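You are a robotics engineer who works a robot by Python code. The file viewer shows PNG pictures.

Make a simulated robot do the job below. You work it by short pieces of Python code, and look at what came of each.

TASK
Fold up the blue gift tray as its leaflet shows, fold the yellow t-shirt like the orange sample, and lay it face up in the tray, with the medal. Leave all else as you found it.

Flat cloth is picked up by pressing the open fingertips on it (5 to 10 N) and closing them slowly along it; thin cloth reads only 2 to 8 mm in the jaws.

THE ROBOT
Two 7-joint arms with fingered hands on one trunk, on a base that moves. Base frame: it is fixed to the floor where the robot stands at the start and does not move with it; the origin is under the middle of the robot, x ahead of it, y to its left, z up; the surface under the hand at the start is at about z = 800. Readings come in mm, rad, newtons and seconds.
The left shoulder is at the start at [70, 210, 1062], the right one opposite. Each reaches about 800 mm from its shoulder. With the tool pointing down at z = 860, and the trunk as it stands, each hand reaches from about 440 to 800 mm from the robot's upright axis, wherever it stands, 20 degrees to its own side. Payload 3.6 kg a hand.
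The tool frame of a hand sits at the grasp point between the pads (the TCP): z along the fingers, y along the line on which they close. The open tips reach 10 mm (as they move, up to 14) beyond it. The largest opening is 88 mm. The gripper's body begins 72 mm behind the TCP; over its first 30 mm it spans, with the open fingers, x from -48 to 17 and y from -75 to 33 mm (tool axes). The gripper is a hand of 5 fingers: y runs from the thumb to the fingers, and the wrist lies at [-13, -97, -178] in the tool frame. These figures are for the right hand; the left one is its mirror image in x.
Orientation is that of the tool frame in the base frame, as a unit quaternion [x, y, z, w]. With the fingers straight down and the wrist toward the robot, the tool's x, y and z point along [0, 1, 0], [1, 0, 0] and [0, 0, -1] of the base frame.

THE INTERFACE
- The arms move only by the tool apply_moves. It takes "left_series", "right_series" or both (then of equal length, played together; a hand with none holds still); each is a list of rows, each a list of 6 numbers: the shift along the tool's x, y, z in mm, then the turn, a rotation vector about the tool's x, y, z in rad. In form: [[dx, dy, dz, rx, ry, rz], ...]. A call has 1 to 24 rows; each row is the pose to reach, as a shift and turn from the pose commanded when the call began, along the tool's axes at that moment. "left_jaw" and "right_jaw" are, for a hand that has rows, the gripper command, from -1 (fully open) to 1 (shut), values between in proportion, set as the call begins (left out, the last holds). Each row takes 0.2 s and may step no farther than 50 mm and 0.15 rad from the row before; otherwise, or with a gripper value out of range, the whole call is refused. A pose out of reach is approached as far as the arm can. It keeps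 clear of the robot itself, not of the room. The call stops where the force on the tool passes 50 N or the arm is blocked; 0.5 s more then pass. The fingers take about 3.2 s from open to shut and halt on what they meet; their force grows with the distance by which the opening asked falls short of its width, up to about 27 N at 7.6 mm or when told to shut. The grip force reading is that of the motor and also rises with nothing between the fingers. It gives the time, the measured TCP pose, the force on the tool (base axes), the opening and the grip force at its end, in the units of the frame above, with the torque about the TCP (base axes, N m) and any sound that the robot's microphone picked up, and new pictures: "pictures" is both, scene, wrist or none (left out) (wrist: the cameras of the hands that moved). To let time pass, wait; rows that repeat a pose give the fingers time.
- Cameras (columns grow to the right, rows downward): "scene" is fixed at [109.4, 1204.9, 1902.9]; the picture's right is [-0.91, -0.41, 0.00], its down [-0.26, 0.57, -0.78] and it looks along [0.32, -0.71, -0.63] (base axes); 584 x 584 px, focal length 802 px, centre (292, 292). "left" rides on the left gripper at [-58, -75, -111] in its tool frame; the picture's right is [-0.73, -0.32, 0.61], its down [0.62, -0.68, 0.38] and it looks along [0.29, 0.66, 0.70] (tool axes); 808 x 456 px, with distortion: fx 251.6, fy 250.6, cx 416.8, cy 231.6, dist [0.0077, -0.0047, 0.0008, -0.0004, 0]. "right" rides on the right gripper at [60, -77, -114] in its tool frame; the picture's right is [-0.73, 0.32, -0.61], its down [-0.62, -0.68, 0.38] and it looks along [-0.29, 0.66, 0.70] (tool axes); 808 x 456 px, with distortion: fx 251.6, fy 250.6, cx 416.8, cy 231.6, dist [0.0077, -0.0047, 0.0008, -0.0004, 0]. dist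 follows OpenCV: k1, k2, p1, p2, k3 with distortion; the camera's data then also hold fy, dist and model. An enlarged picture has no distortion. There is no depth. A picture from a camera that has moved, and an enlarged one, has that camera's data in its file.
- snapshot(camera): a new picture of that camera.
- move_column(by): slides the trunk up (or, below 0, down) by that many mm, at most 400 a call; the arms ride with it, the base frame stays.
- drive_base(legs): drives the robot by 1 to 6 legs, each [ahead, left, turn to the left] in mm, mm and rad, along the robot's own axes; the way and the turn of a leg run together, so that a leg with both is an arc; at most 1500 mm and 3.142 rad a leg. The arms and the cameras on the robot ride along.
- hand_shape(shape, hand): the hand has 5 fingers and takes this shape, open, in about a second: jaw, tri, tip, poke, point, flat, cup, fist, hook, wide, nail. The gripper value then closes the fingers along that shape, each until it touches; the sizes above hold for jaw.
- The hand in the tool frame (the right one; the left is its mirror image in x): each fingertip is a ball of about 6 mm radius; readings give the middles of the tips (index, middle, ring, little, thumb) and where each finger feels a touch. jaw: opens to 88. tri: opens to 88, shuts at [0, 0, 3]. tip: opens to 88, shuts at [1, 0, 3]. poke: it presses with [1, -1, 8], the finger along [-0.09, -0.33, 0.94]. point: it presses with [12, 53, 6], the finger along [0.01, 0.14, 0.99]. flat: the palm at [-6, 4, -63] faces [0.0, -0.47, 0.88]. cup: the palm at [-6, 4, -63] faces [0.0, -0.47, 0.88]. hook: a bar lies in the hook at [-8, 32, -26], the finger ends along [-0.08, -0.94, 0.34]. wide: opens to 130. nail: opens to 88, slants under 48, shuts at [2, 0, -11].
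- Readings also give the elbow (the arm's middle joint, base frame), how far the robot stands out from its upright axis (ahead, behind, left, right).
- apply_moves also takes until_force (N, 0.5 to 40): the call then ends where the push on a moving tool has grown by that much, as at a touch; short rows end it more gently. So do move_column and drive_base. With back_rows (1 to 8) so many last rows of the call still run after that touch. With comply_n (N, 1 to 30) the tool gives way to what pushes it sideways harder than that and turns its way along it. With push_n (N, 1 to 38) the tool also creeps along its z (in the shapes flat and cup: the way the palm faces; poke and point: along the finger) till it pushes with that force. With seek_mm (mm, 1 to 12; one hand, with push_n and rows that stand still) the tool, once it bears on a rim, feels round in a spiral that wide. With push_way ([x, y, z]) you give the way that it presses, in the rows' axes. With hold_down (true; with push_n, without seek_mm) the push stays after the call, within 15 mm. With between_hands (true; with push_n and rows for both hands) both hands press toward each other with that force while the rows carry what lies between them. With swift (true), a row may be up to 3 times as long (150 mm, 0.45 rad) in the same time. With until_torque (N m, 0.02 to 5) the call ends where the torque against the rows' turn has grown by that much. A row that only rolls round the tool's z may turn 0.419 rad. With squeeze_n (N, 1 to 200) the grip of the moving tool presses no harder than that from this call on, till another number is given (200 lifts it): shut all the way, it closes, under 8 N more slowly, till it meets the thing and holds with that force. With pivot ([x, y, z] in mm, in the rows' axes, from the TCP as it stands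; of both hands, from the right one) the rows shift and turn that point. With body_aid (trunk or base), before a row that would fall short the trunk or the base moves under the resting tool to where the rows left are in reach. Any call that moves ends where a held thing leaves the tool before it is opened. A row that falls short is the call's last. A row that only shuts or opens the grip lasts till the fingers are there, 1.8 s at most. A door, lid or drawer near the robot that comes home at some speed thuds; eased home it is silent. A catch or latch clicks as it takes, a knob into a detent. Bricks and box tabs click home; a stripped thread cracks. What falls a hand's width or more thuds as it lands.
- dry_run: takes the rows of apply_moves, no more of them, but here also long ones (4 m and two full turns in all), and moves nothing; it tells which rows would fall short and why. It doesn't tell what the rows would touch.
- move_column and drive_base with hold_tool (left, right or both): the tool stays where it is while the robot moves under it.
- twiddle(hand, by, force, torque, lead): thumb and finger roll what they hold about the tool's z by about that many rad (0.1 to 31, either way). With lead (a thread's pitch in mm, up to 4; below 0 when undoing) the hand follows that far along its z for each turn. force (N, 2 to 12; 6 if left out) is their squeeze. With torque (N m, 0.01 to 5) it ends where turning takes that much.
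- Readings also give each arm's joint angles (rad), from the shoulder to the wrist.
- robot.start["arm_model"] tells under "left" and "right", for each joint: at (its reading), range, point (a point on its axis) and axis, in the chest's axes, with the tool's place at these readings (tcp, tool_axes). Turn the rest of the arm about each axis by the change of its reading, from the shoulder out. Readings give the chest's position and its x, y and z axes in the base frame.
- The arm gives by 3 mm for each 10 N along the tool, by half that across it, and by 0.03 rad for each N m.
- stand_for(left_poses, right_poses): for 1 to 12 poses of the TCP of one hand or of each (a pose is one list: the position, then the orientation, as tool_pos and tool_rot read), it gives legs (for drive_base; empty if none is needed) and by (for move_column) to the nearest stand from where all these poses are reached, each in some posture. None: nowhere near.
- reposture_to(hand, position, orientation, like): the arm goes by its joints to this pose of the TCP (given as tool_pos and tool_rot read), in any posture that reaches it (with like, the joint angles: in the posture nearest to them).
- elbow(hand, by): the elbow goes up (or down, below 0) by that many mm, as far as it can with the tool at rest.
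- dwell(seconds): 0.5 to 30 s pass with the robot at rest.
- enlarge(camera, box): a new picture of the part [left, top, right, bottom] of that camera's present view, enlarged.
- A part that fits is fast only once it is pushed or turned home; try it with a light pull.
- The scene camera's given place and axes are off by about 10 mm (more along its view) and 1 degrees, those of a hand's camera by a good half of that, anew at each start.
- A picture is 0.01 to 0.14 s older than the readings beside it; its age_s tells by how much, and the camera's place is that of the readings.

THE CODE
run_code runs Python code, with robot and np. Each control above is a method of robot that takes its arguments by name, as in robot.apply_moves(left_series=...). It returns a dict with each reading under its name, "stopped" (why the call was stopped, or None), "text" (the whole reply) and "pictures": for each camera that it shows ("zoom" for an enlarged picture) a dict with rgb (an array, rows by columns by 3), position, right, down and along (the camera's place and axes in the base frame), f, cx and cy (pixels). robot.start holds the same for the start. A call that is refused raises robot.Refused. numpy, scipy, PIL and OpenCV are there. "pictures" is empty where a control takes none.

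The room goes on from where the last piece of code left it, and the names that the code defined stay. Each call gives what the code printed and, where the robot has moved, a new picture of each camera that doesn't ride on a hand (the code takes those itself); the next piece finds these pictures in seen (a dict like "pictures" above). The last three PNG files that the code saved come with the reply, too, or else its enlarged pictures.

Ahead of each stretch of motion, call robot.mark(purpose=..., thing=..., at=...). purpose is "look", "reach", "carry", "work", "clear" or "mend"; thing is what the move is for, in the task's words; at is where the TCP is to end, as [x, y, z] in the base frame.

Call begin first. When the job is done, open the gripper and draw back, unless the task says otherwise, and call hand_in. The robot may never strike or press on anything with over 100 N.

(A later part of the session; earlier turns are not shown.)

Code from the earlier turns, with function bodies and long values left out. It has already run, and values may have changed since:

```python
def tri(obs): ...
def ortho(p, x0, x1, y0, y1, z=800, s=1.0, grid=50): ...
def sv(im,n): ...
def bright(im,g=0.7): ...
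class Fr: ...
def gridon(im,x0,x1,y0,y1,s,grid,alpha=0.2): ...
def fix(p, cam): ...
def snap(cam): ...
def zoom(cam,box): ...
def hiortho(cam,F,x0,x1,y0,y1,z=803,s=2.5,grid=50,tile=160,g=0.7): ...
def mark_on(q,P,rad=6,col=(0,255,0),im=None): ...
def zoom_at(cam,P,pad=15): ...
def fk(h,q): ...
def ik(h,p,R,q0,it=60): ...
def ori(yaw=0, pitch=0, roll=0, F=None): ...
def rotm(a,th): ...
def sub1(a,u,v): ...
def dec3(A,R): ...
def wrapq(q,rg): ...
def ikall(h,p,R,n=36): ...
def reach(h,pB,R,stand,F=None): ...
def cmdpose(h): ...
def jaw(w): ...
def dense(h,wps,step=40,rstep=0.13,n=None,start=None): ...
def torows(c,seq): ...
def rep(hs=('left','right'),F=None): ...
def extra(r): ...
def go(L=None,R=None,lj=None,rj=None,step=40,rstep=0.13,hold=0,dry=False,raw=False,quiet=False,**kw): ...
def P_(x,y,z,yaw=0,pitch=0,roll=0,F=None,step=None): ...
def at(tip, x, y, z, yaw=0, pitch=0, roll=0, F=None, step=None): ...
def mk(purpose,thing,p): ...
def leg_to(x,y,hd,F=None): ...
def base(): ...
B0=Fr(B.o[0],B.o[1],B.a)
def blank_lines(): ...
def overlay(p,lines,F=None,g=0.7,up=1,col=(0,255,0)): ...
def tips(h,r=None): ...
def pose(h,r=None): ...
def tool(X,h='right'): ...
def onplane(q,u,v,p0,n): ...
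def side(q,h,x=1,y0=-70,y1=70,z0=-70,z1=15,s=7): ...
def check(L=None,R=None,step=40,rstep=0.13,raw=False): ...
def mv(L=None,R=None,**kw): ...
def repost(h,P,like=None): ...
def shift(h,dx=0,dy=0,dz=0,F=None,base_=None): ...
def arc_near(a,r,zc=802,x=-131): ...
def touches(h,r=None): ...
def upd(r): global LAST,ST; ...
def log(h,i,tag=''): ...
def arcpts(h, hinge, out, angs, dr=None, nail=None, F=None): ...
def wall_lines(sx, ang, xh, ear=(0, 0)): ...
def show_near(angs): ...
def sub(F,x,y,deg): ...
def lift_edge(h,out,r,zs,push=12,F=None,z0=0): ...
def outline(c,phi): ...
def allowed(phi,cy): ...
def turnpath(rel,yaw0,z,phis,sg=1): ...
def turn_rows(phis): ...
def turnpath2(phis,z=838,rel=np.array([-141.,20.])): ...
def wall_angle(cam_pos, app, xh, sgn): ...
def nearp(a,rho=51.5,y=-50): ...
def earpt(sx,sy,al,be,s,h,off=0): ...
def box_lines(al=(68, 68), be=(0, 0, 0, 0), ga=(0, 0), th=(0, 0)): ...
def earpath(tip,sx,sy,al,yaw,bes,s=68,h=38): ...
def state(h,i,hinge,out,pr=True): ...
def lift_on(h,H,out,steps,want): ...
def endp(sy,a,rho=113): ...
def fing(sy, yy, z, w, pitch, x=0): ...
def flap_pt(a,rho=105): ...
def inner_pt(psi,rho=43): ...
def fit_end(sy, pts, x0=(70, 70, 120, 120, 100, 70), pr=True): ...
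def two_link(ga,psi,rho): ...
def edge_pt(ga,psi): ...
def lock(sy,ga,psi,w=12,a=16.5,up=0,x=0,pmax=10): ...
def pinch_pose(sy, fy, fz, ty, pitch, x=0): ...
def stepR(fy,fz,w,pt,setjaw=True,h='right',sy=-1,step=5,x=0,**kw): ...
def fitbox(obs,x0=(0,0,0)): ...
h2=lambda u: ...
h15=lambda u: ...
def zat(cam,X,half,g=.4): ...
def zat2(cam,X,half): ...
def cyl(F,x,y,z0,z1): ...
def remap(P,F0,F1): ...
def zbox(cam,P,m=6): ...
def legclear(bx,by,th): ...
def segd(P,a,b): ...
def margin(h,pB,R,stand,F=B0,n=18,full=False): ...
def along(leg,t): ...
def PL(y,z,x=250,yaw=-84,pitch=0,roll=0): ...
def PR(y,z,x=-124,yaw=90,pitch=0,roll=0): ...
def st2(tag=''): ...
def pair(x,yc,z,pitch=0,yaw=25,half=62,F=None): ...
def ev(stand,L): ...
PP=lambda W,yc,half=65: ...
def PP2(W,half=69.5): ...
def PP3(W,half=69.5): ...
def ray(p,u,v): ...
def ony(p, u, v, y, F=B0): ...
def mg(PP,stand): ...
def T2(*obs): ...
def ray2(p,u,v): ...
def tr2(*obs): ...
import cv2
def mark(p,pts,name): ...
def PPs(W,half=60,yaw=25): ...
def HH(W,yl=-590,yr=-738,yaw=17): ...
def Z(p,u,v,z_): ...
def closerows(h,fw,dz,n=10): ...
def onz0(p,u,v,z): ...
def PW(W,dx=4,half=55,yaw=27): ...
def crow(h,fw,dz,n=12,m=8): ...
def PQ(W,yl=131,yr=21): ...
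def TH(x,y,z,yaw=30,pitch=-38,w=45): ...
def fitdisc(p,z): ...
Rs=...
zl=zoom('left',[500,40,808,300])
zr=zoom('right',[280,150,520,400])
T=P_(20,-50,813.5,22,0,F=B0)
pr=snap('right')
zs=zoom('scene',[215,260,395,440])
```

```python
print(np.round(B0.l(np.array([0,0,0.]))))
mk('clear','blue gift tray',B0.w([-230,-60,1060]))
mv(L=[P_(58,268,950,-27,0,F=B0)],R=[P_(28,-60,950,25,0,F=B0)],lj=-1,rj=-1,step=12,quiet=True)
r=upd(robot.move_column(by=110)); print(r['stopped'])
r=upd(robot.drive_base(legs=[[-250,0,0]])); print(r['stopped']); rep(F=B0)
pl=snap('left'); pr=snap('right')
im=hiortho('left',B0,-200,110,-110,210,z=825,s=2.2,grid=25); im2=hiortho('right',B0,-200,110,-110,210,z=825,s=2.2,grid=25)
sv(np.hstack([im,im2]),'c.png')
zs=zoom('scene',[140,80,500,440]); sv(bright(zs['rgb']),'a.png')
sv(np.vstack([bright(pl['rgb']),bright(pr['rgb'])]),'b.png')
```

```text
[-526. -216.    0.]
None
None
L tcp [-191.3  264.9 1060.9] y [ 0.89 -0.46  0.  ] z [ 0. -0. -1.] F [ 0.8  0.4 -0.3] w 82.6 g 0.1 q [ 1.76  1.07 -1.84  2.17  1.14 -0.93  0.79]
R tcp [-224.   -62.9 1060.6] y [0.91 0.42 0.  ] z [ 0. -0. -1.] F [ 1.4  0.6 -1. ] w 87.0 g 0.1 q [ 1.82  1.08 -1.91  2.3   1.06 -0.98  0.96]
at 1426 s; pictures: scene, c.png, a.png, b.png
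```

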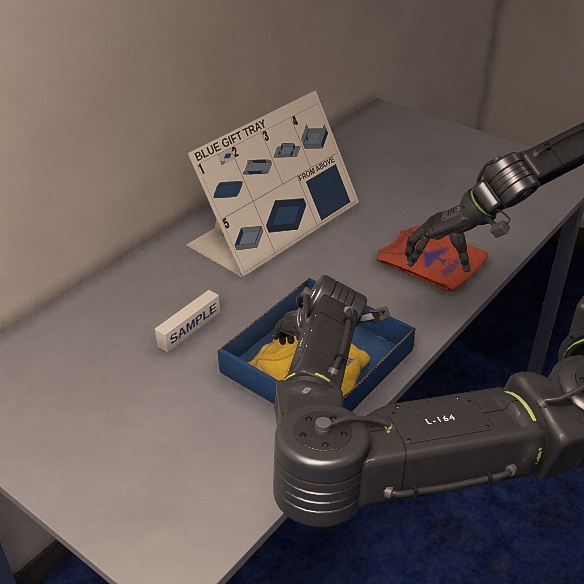

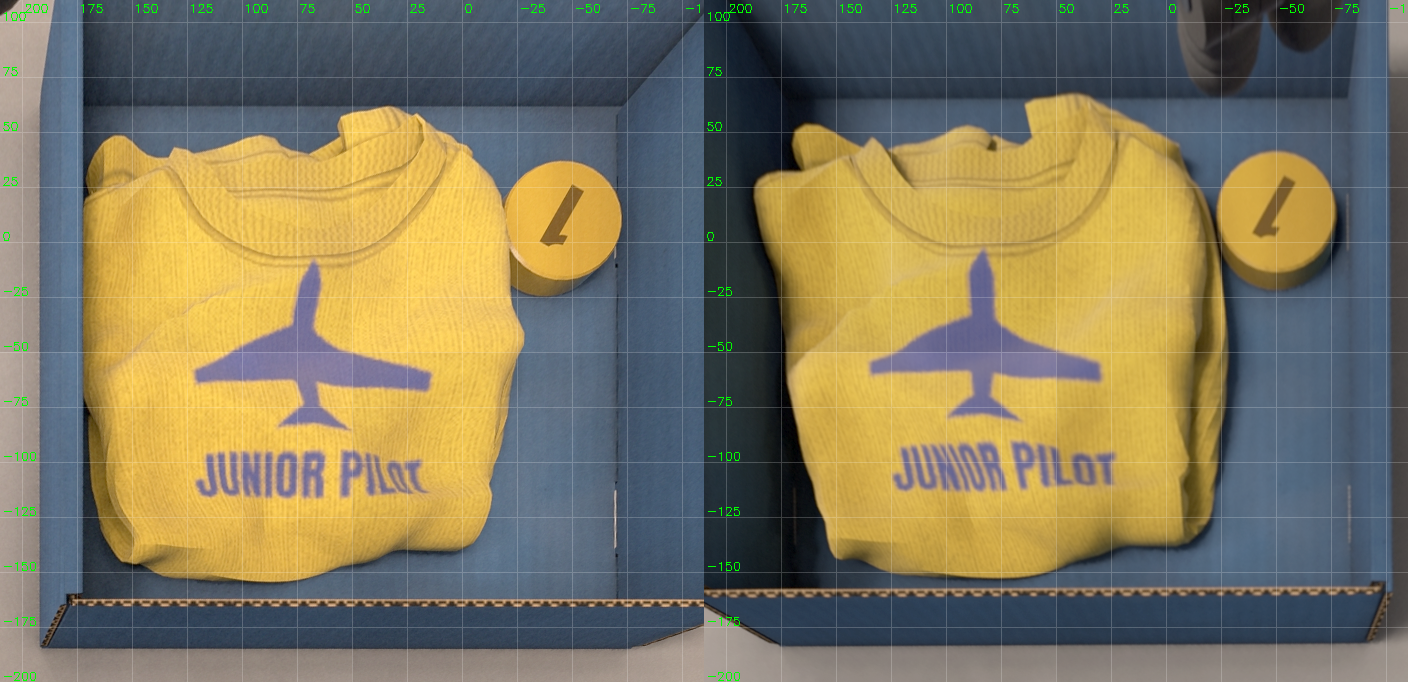

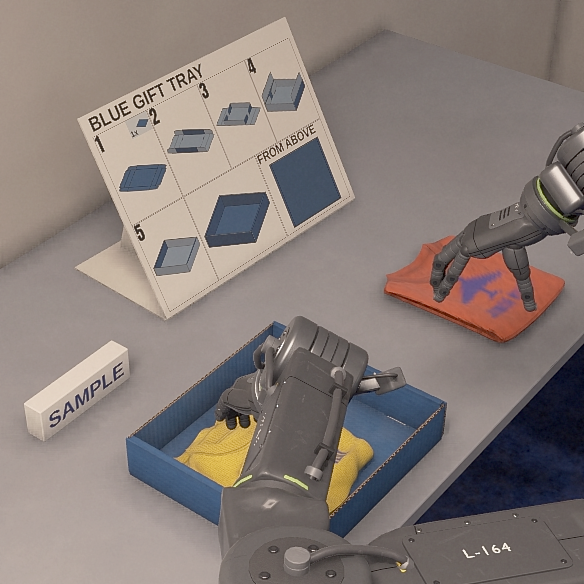

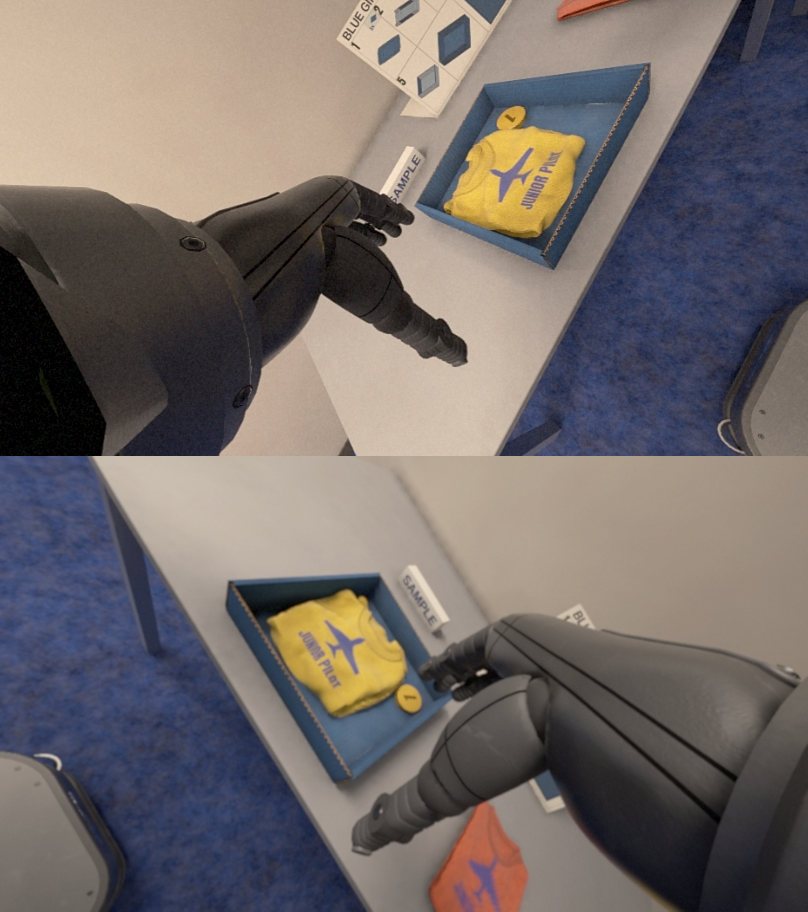

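```python
zl=zoom('left',[410,90,610,270]); zr=zoom('right',[230,100,450,290])
sv(np.vstack([bright(zl['rgb']),bright(zr['rgb'])]),'b.png')
s0=np.asarray(robot.start['pictures']['scene']['rgb']); s1=np.asarray(snap('scene')['rgb'])
d=np.abs(s0.astype(int)-s1.astype(int)).max(2).clip(0,85)*3
sv(np.hstack([bright(s0),bright(s1),np.repeat(d[...,None],3,2)]),'a.png')
```

```text
at 1426 s; pictures: b.png, a.png
```

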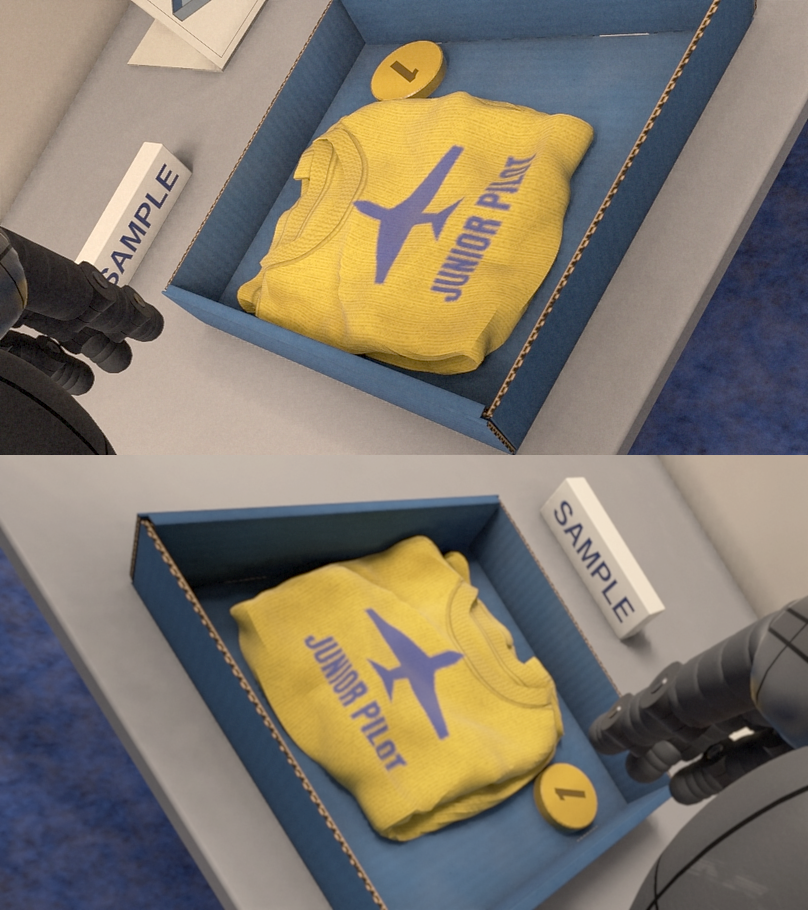

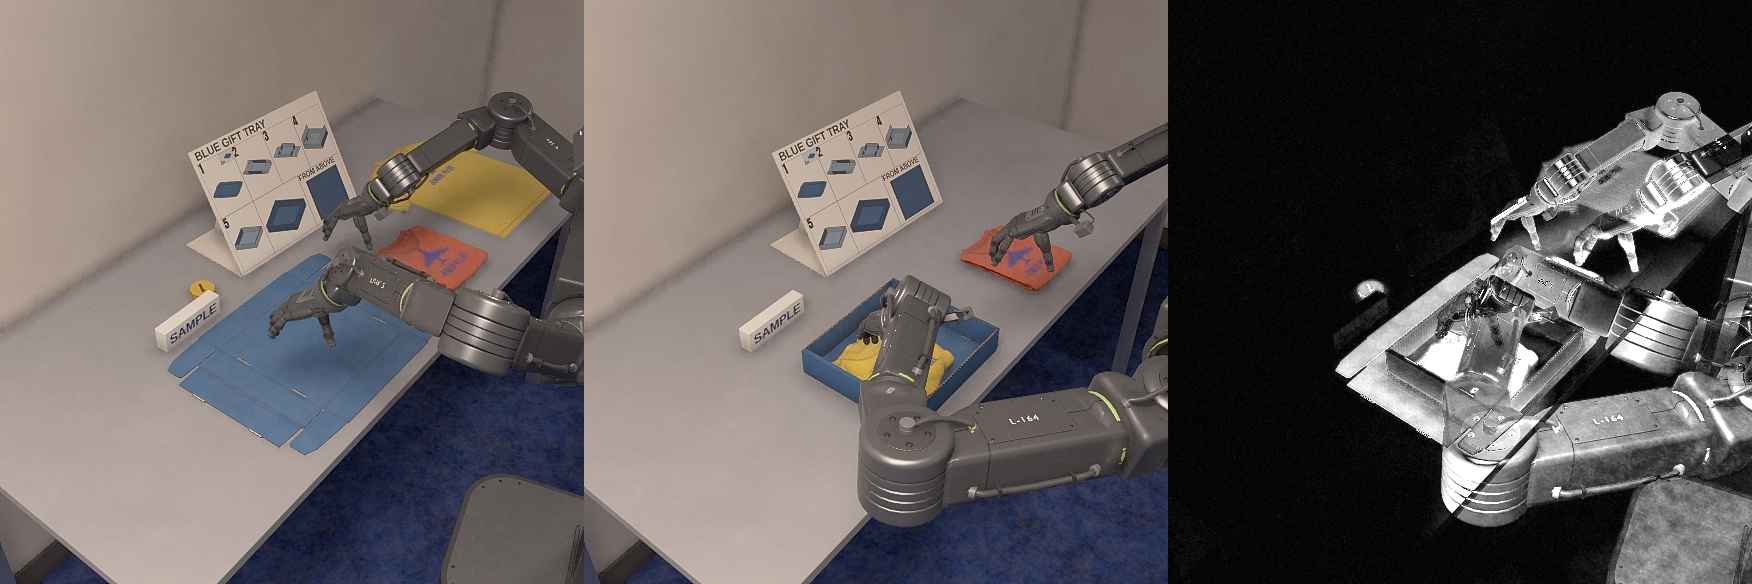

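```python
zrr=zr; 
print('L shoulder',tr2((zl,256,316),(zr,428,537-455)))
print('L hem',tr2((zl,237,295),(zr,455,551-455)))
print('L fold',tr2((zl,476,370),(zr,231,610-455)))
print('R fold top',tr2((zl,592,127),(zr,385,838-455)))
print('R hem',tr2((zl,298,158),(zr,537,657-455)))
print('nose',tr2((zl,354,204),(zr,463,655-455)))
def outline(p,z,col='y'):
    im=np.asarray(p['rgb']).astype(np.uint8); hsv=cv2.cvtColor(im,cv2.COLOR_RGB2HSV)
    m=((hsv[...,0]>14)&(hsv[...,0]<32)&(hsv[...,1]>130)) if col=='y' else ((hsv[...,0]<12)&(hsv[...,1]>120))
    m=cv2.morphologyEx(m.astype(np.uint8),cv2.MORPH_OPEN,np.ones((5,5),np.uint8))
    cs,_=cv2.findContours(m,cv2.RETR_EXTERNAL,cv2.CHAIN_APPROX_NONE); c=max(cs,key=cv2.contourArea)[::4,0]
    return np.array([onz0(p,u,v,z)[:2] for u,v in c],np.float32)
for z in [812,825]:
    o=outline(zr,z); o=o[~((np.hypot(o[:,0]-14,o[:,1]+50)<40))]
    print(z,o.min(0),o.max(0),np.round(cv2.minAreaRect(o)[1]),round(cv2.minAreaRect(o)[2]))
im=hiortho('right',B0,-180,100,-520,-260,z=815,s=2.5,grid=25); im2=hiortho('right',B0,-180,100,-60,200,z=820,s=2.5,grid=25)
sv(np.hstack([im2,im]),'c.png')
```

```text
L shoulder (array([ 10., 174., 840.]), [3.6, 3.6])
L hem (array([ 38., 164., 835.]), [0.3, 0.3])
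L fold (array([-141.,  154.,  819.]), [1.5, 1.5])
R fold top (array([-131.,  -12.,  816.]), [0.9, 0.9])
R hem (array([ 35.,  54., 853.]), [0.1, 0.1])
nose (array([-21.,  76., 842.]), [1.7, 1.7])
812 [-147.  -50.] [ 82. 198.] [226. 249.] 6
825 [-153.  -27.] [ 68. 189.] [224. 204.] 11
at 1426 s; pictures: c.png
```

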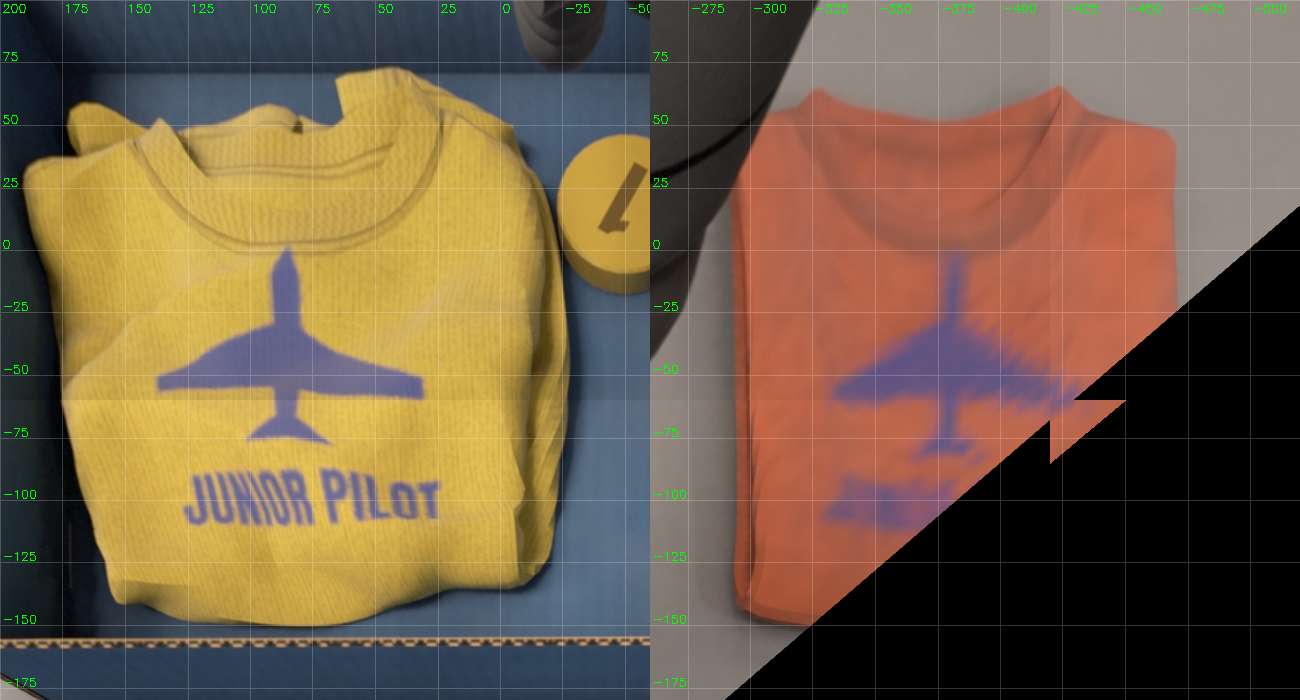

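```python
for s in [14,-14]:
    Rr=P_(0,0,0,0,0,s,F=B0)[1]; up=B0.l(B0.w([0,0,0])+Rr.apply([0,0,-100])); print(s,np.round(up))
    if up[1]>0: rl=s
Rs=[P_(-130,-48,950,12,0,rl/2,F=B0),P_(-60,-42,885,0,0,rl,F=B0),P_(-60,-42,840,0,0,rl,F=B0)]
print(check(None,Rs+[P_(-60,-42,815,0,0,rl,F=B0),P_(-60,-8,815,0,0,rl,F=B0)],25,0.13,False))
mk('reach','yellow t-shirt, bulging right edge',P_(-60,-42,816,F=B0))
mv(R=Rs,rj=jaw(58),step=22,quiet=True)
r=go(R=[P_(-60,-42,816,0,0,rl,F=B0)],step=5,until_force=3,quiet=True)
rep(F=B0); print(np.round(B0.l(tips('right'))),LAST.get('right_touch'))
zr=zoom('right',[200,100,560,420]); zl=zoom('left',[410,70,630,280])
sv(bright(zl['rgb']),'a.png'); sv(bright(zr['rgb']),'b.png')
```

```text
14 [ -0. -24.  97.]
-14 [ 0. 24. 97.]
(True, 'every row is in reach')
L tcp [-189.8  265.5 1059.9] y [ 0.89 -0.46  0.  ] z [-0.   -0.01 -1.  ] F [1.  0.5 0.2] w 82.6 g 0.0 q [ 1.76  1.07 -1.84  2.17  1.14 -0.93  0.79]
R tcp [-60.  -41.7 815.8] y [ 1. -0.  0.] z [ 0.   -0.25 -0.97] F [0.8 1.3 0. ] w 58.8 g 0.1 q [ 1.28  0.34 -2.    1.2   0.64 -0.94  1.36]
[[-26. -38. 812.]
 [-25. -51. 816.]
 [-25. -64. 821.]
 [-23. -73. 835.]
 [-96. -42. 812.]] None
at 1431 s; pictures: scene, a.png, b.png
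```

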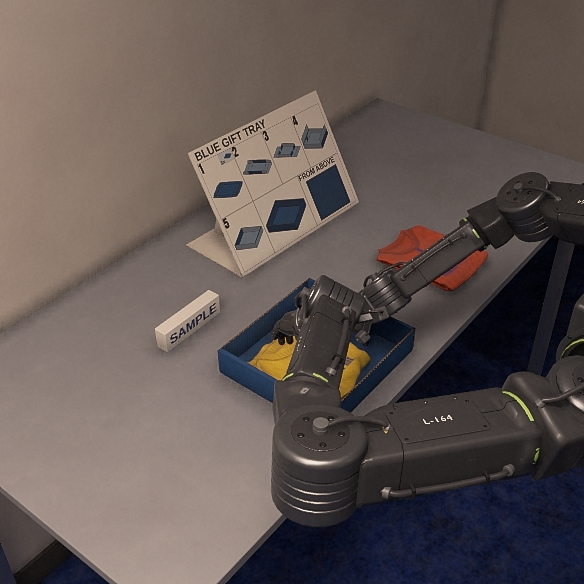

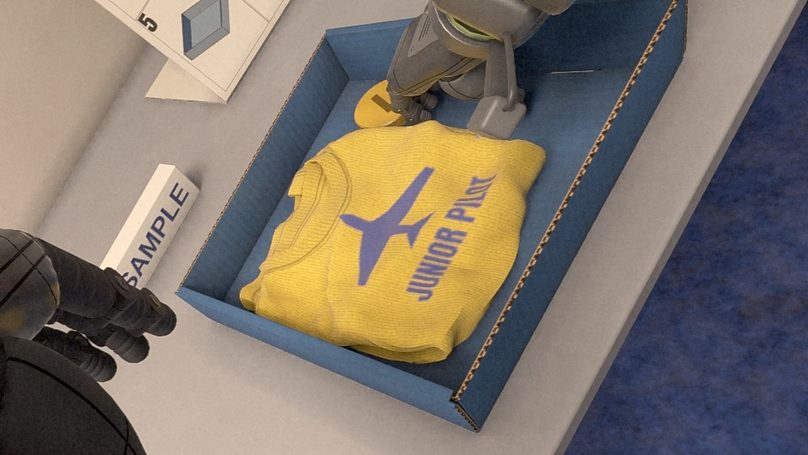

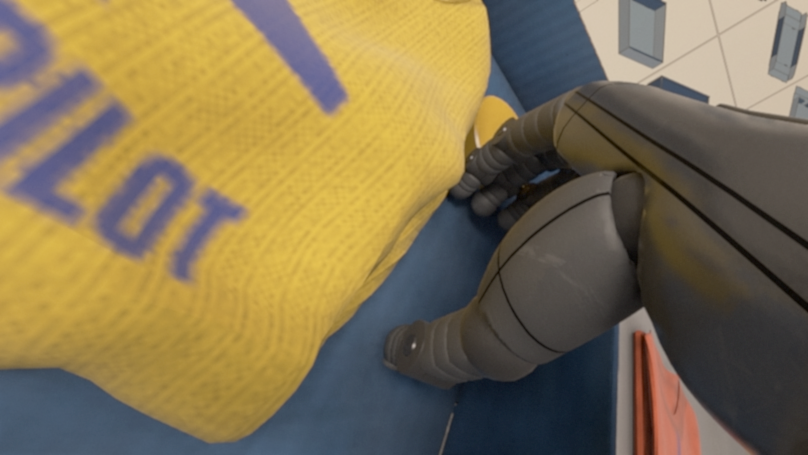

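```python
T=P_(-60,-13,816,0,0,rl,F=B0)
mk('work','yellow t-shirt, square up the right edge',T)
mv(R=[T],step=4,quiet=True); rep(F=B0)
zr=zoom('right',[200,100,560,420]); zl=zoom('left',[410,70,630,280])
sv(bright(zl['rgb']),'a.png'); sv(bright(zr['rgb']),'b.png')
im=hiortho('left',B0,-200,110,-110,210,z=825,s=2.2,grid=25); sv(im,'c.png')
```

```text
L tcp [-189.7  265.6 1059.9] y [ 0.89 -0.46  0.  ] z [-0.   -0.01 -1.  ] F [0.8 0.8 0.3] w 82.6 g 0.0 q [ 1.76  1.07 -1.84  2.17  1.14 -0.93  0.79]
R tcp [-59.9 -12.8 815.6] y [ 1. -0. -0.] z [-0.   -0.24 -0.97] F [0.1 0.9 0.1] w 58.8 g 0.0 q [ 1.26  0.27 -1.97  1.16  0.64 -0.97  1.36]
at 1434 s; pictures: scene, a.png, b.png, c.png
```

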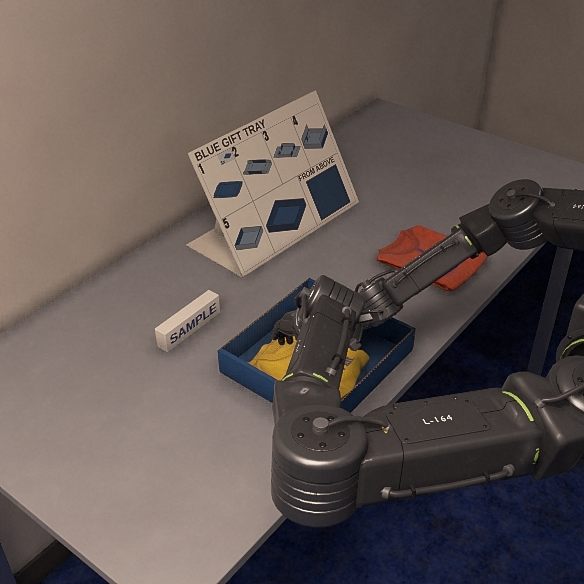

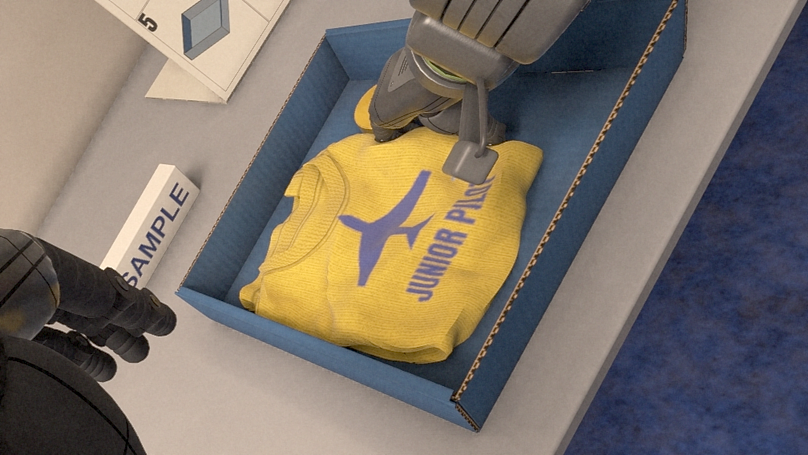

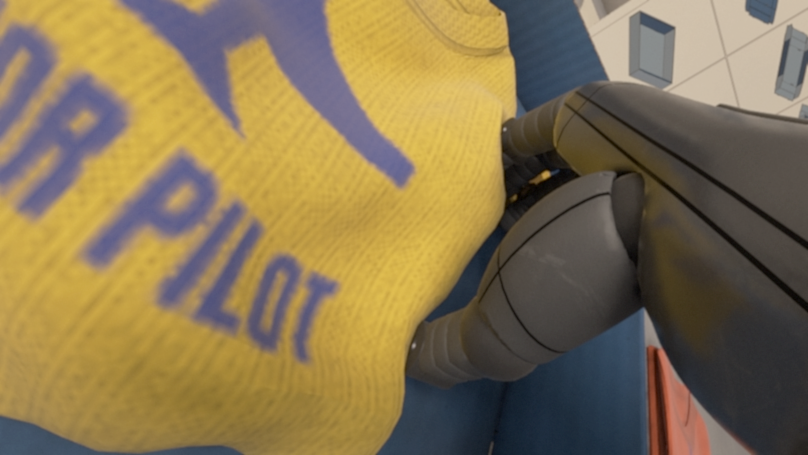

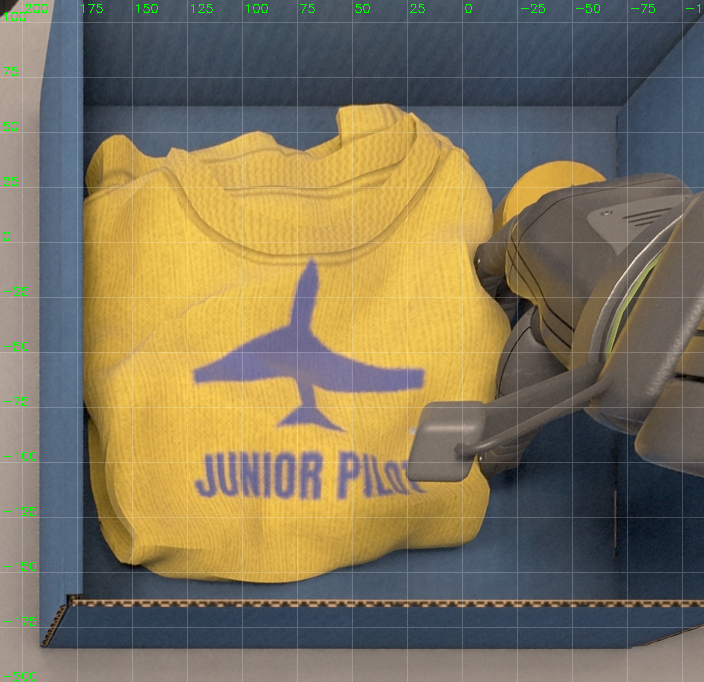

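```python
mv(R=[P_(-60,-2,816,0,0,rl,F=B0)],step=4,quiet=True)
mk('clear','yellow t-shirt',P_(-215,-55,1040,F=B0))
mv(R=[P_(-60,-38,817,0,0,rl,F=B0)],step=8,quiet=True)
mv(R=[P_(-60,-40,885,0,0,rl,F=B0),P_(-130,-48,965,12,0,rl/2,F=B0),P_(-215,-55,1040,25,0,0,F=B0)],step=22,quiet=True); rep(F=B0)
im=hiortho('left',B0,-200,110,-110,210,z=825,s=2.2,grid=25); im2=hiortho('right',B0,-200,110,-110,210,z=825,s=2.2,grid=25)
sv(np.hstack([im,im2]),'c.png')
zl=zoom('left',[410,90,610,270]); zr=zoom('right',[220,100,450,300])
sv(np.vstack([bright(zl['rgb']),bright(zr['rgb'])]),'b.png')
```

```text
L tcp [-189.8  264.7 1060. ] y [ 0.89 -0.46  0.  ] z [ 0. -0. -1.] F [1.3 0.7 0. ] w 82.6 g 0.0 q [ 1.76  1.07 -1.84  2.17  1.14 -0.93  0.79]
R tcp [-214.6  -55.8 1040.4] y [0.91 0.42 0.  ] z [ 0.  0. -1.] F [ 0.7  0.5 -1.3] w 58.8 g 0.1 q [ 1.77  1.04 -1.92  2.26  1.   -0.95  0.98]
at 1439 s; pictures: scene, c.png, b.png
```

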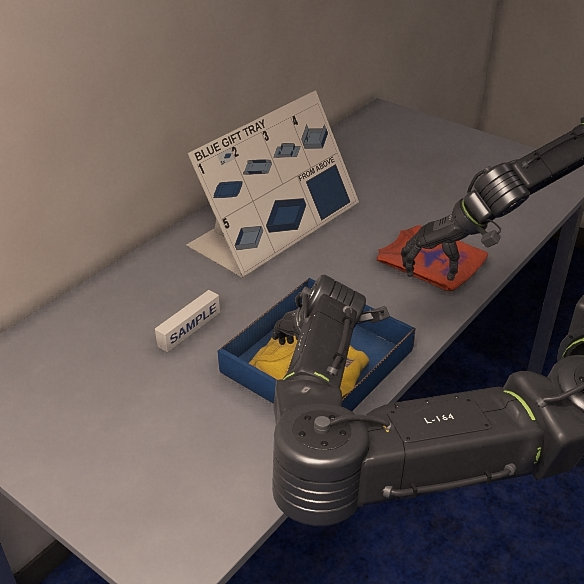

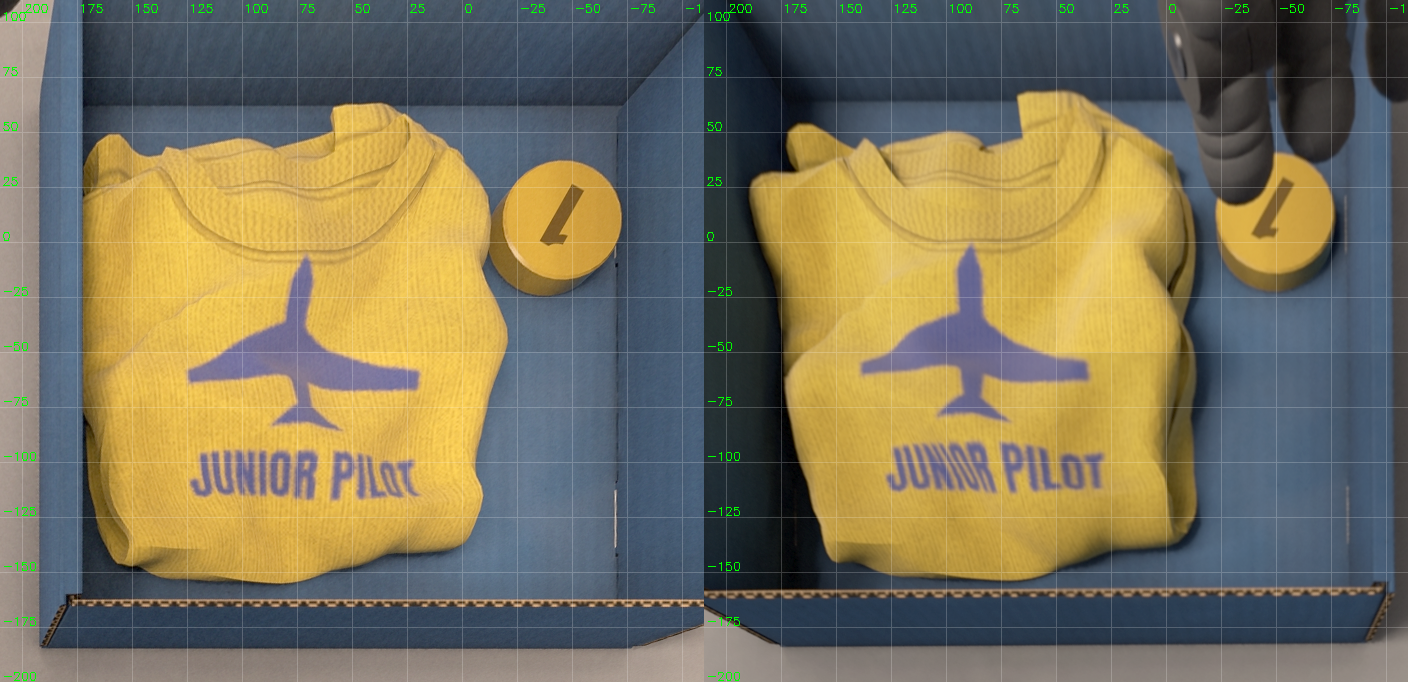

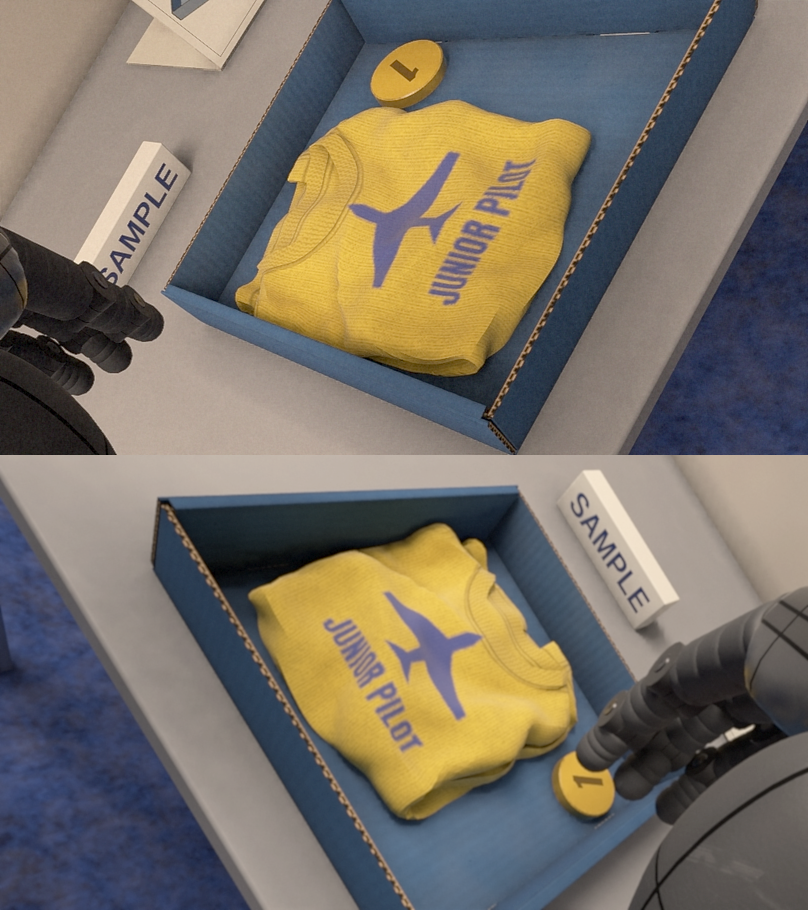

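```python
print('R hem',tr2((zl,300,152),(zr,556,641-455)), tr2((zl,288,180),(zr,540,649-455)))
print('nose',tr2((zl,349,207),(zr,481,637-455)),'Rwing',tr2((zl,452,152),(zr,460,717-455)),'Lwing',tr2((zl,377,287),(zr,387,593-455)))
upd(robot.dwell(seconds=3))
zl2=zoom('left',[410,90,610,270]); 
d=np.abs(np.asarray(zl2['rgb']).astype(int)-np.asarray(zl['rgb']).astype(int)).max(2); print('change',np.percentile(cv2.GaussianBlur(d.astype(np.float32),(9,9),0),[50,99,99.9]))
sv(bright(zl2['rgb']),'a.png')
```

```text
R hem (array([ 27.,  55., 862.]), [0.1, 0.1]) (array([ 48.,  64., 831.]), [4.7, 4.7])
nose (array([-21.,  81., 844.]), [1.1, 1.1]) Rwing (array([-73.,  32., 844.]), [0.1, 0.1]) Lwing (array([-70., 129., 840.]), [1.2, 1.2])
change [ 3.71354675 12.0803569  16.88787254]
at 1442 s; pictures: scene, a.png
```

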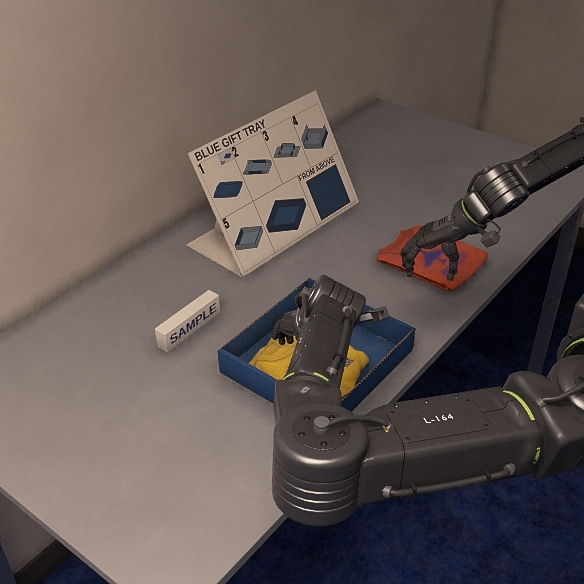

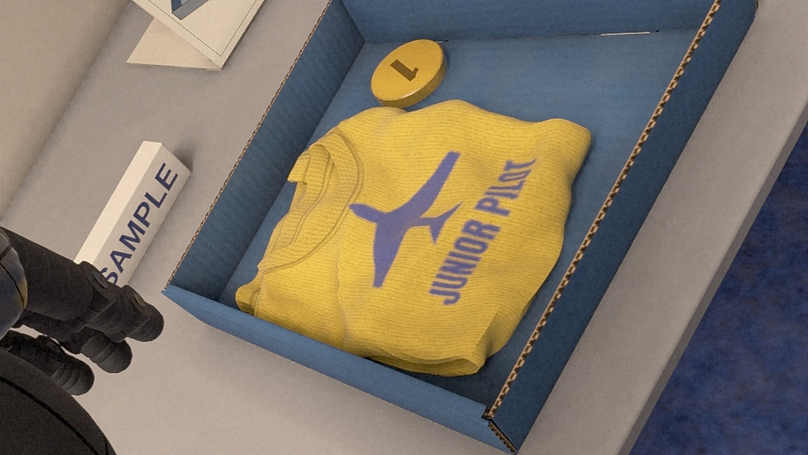

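Request:
hand_in()

```text
Handed in.
```

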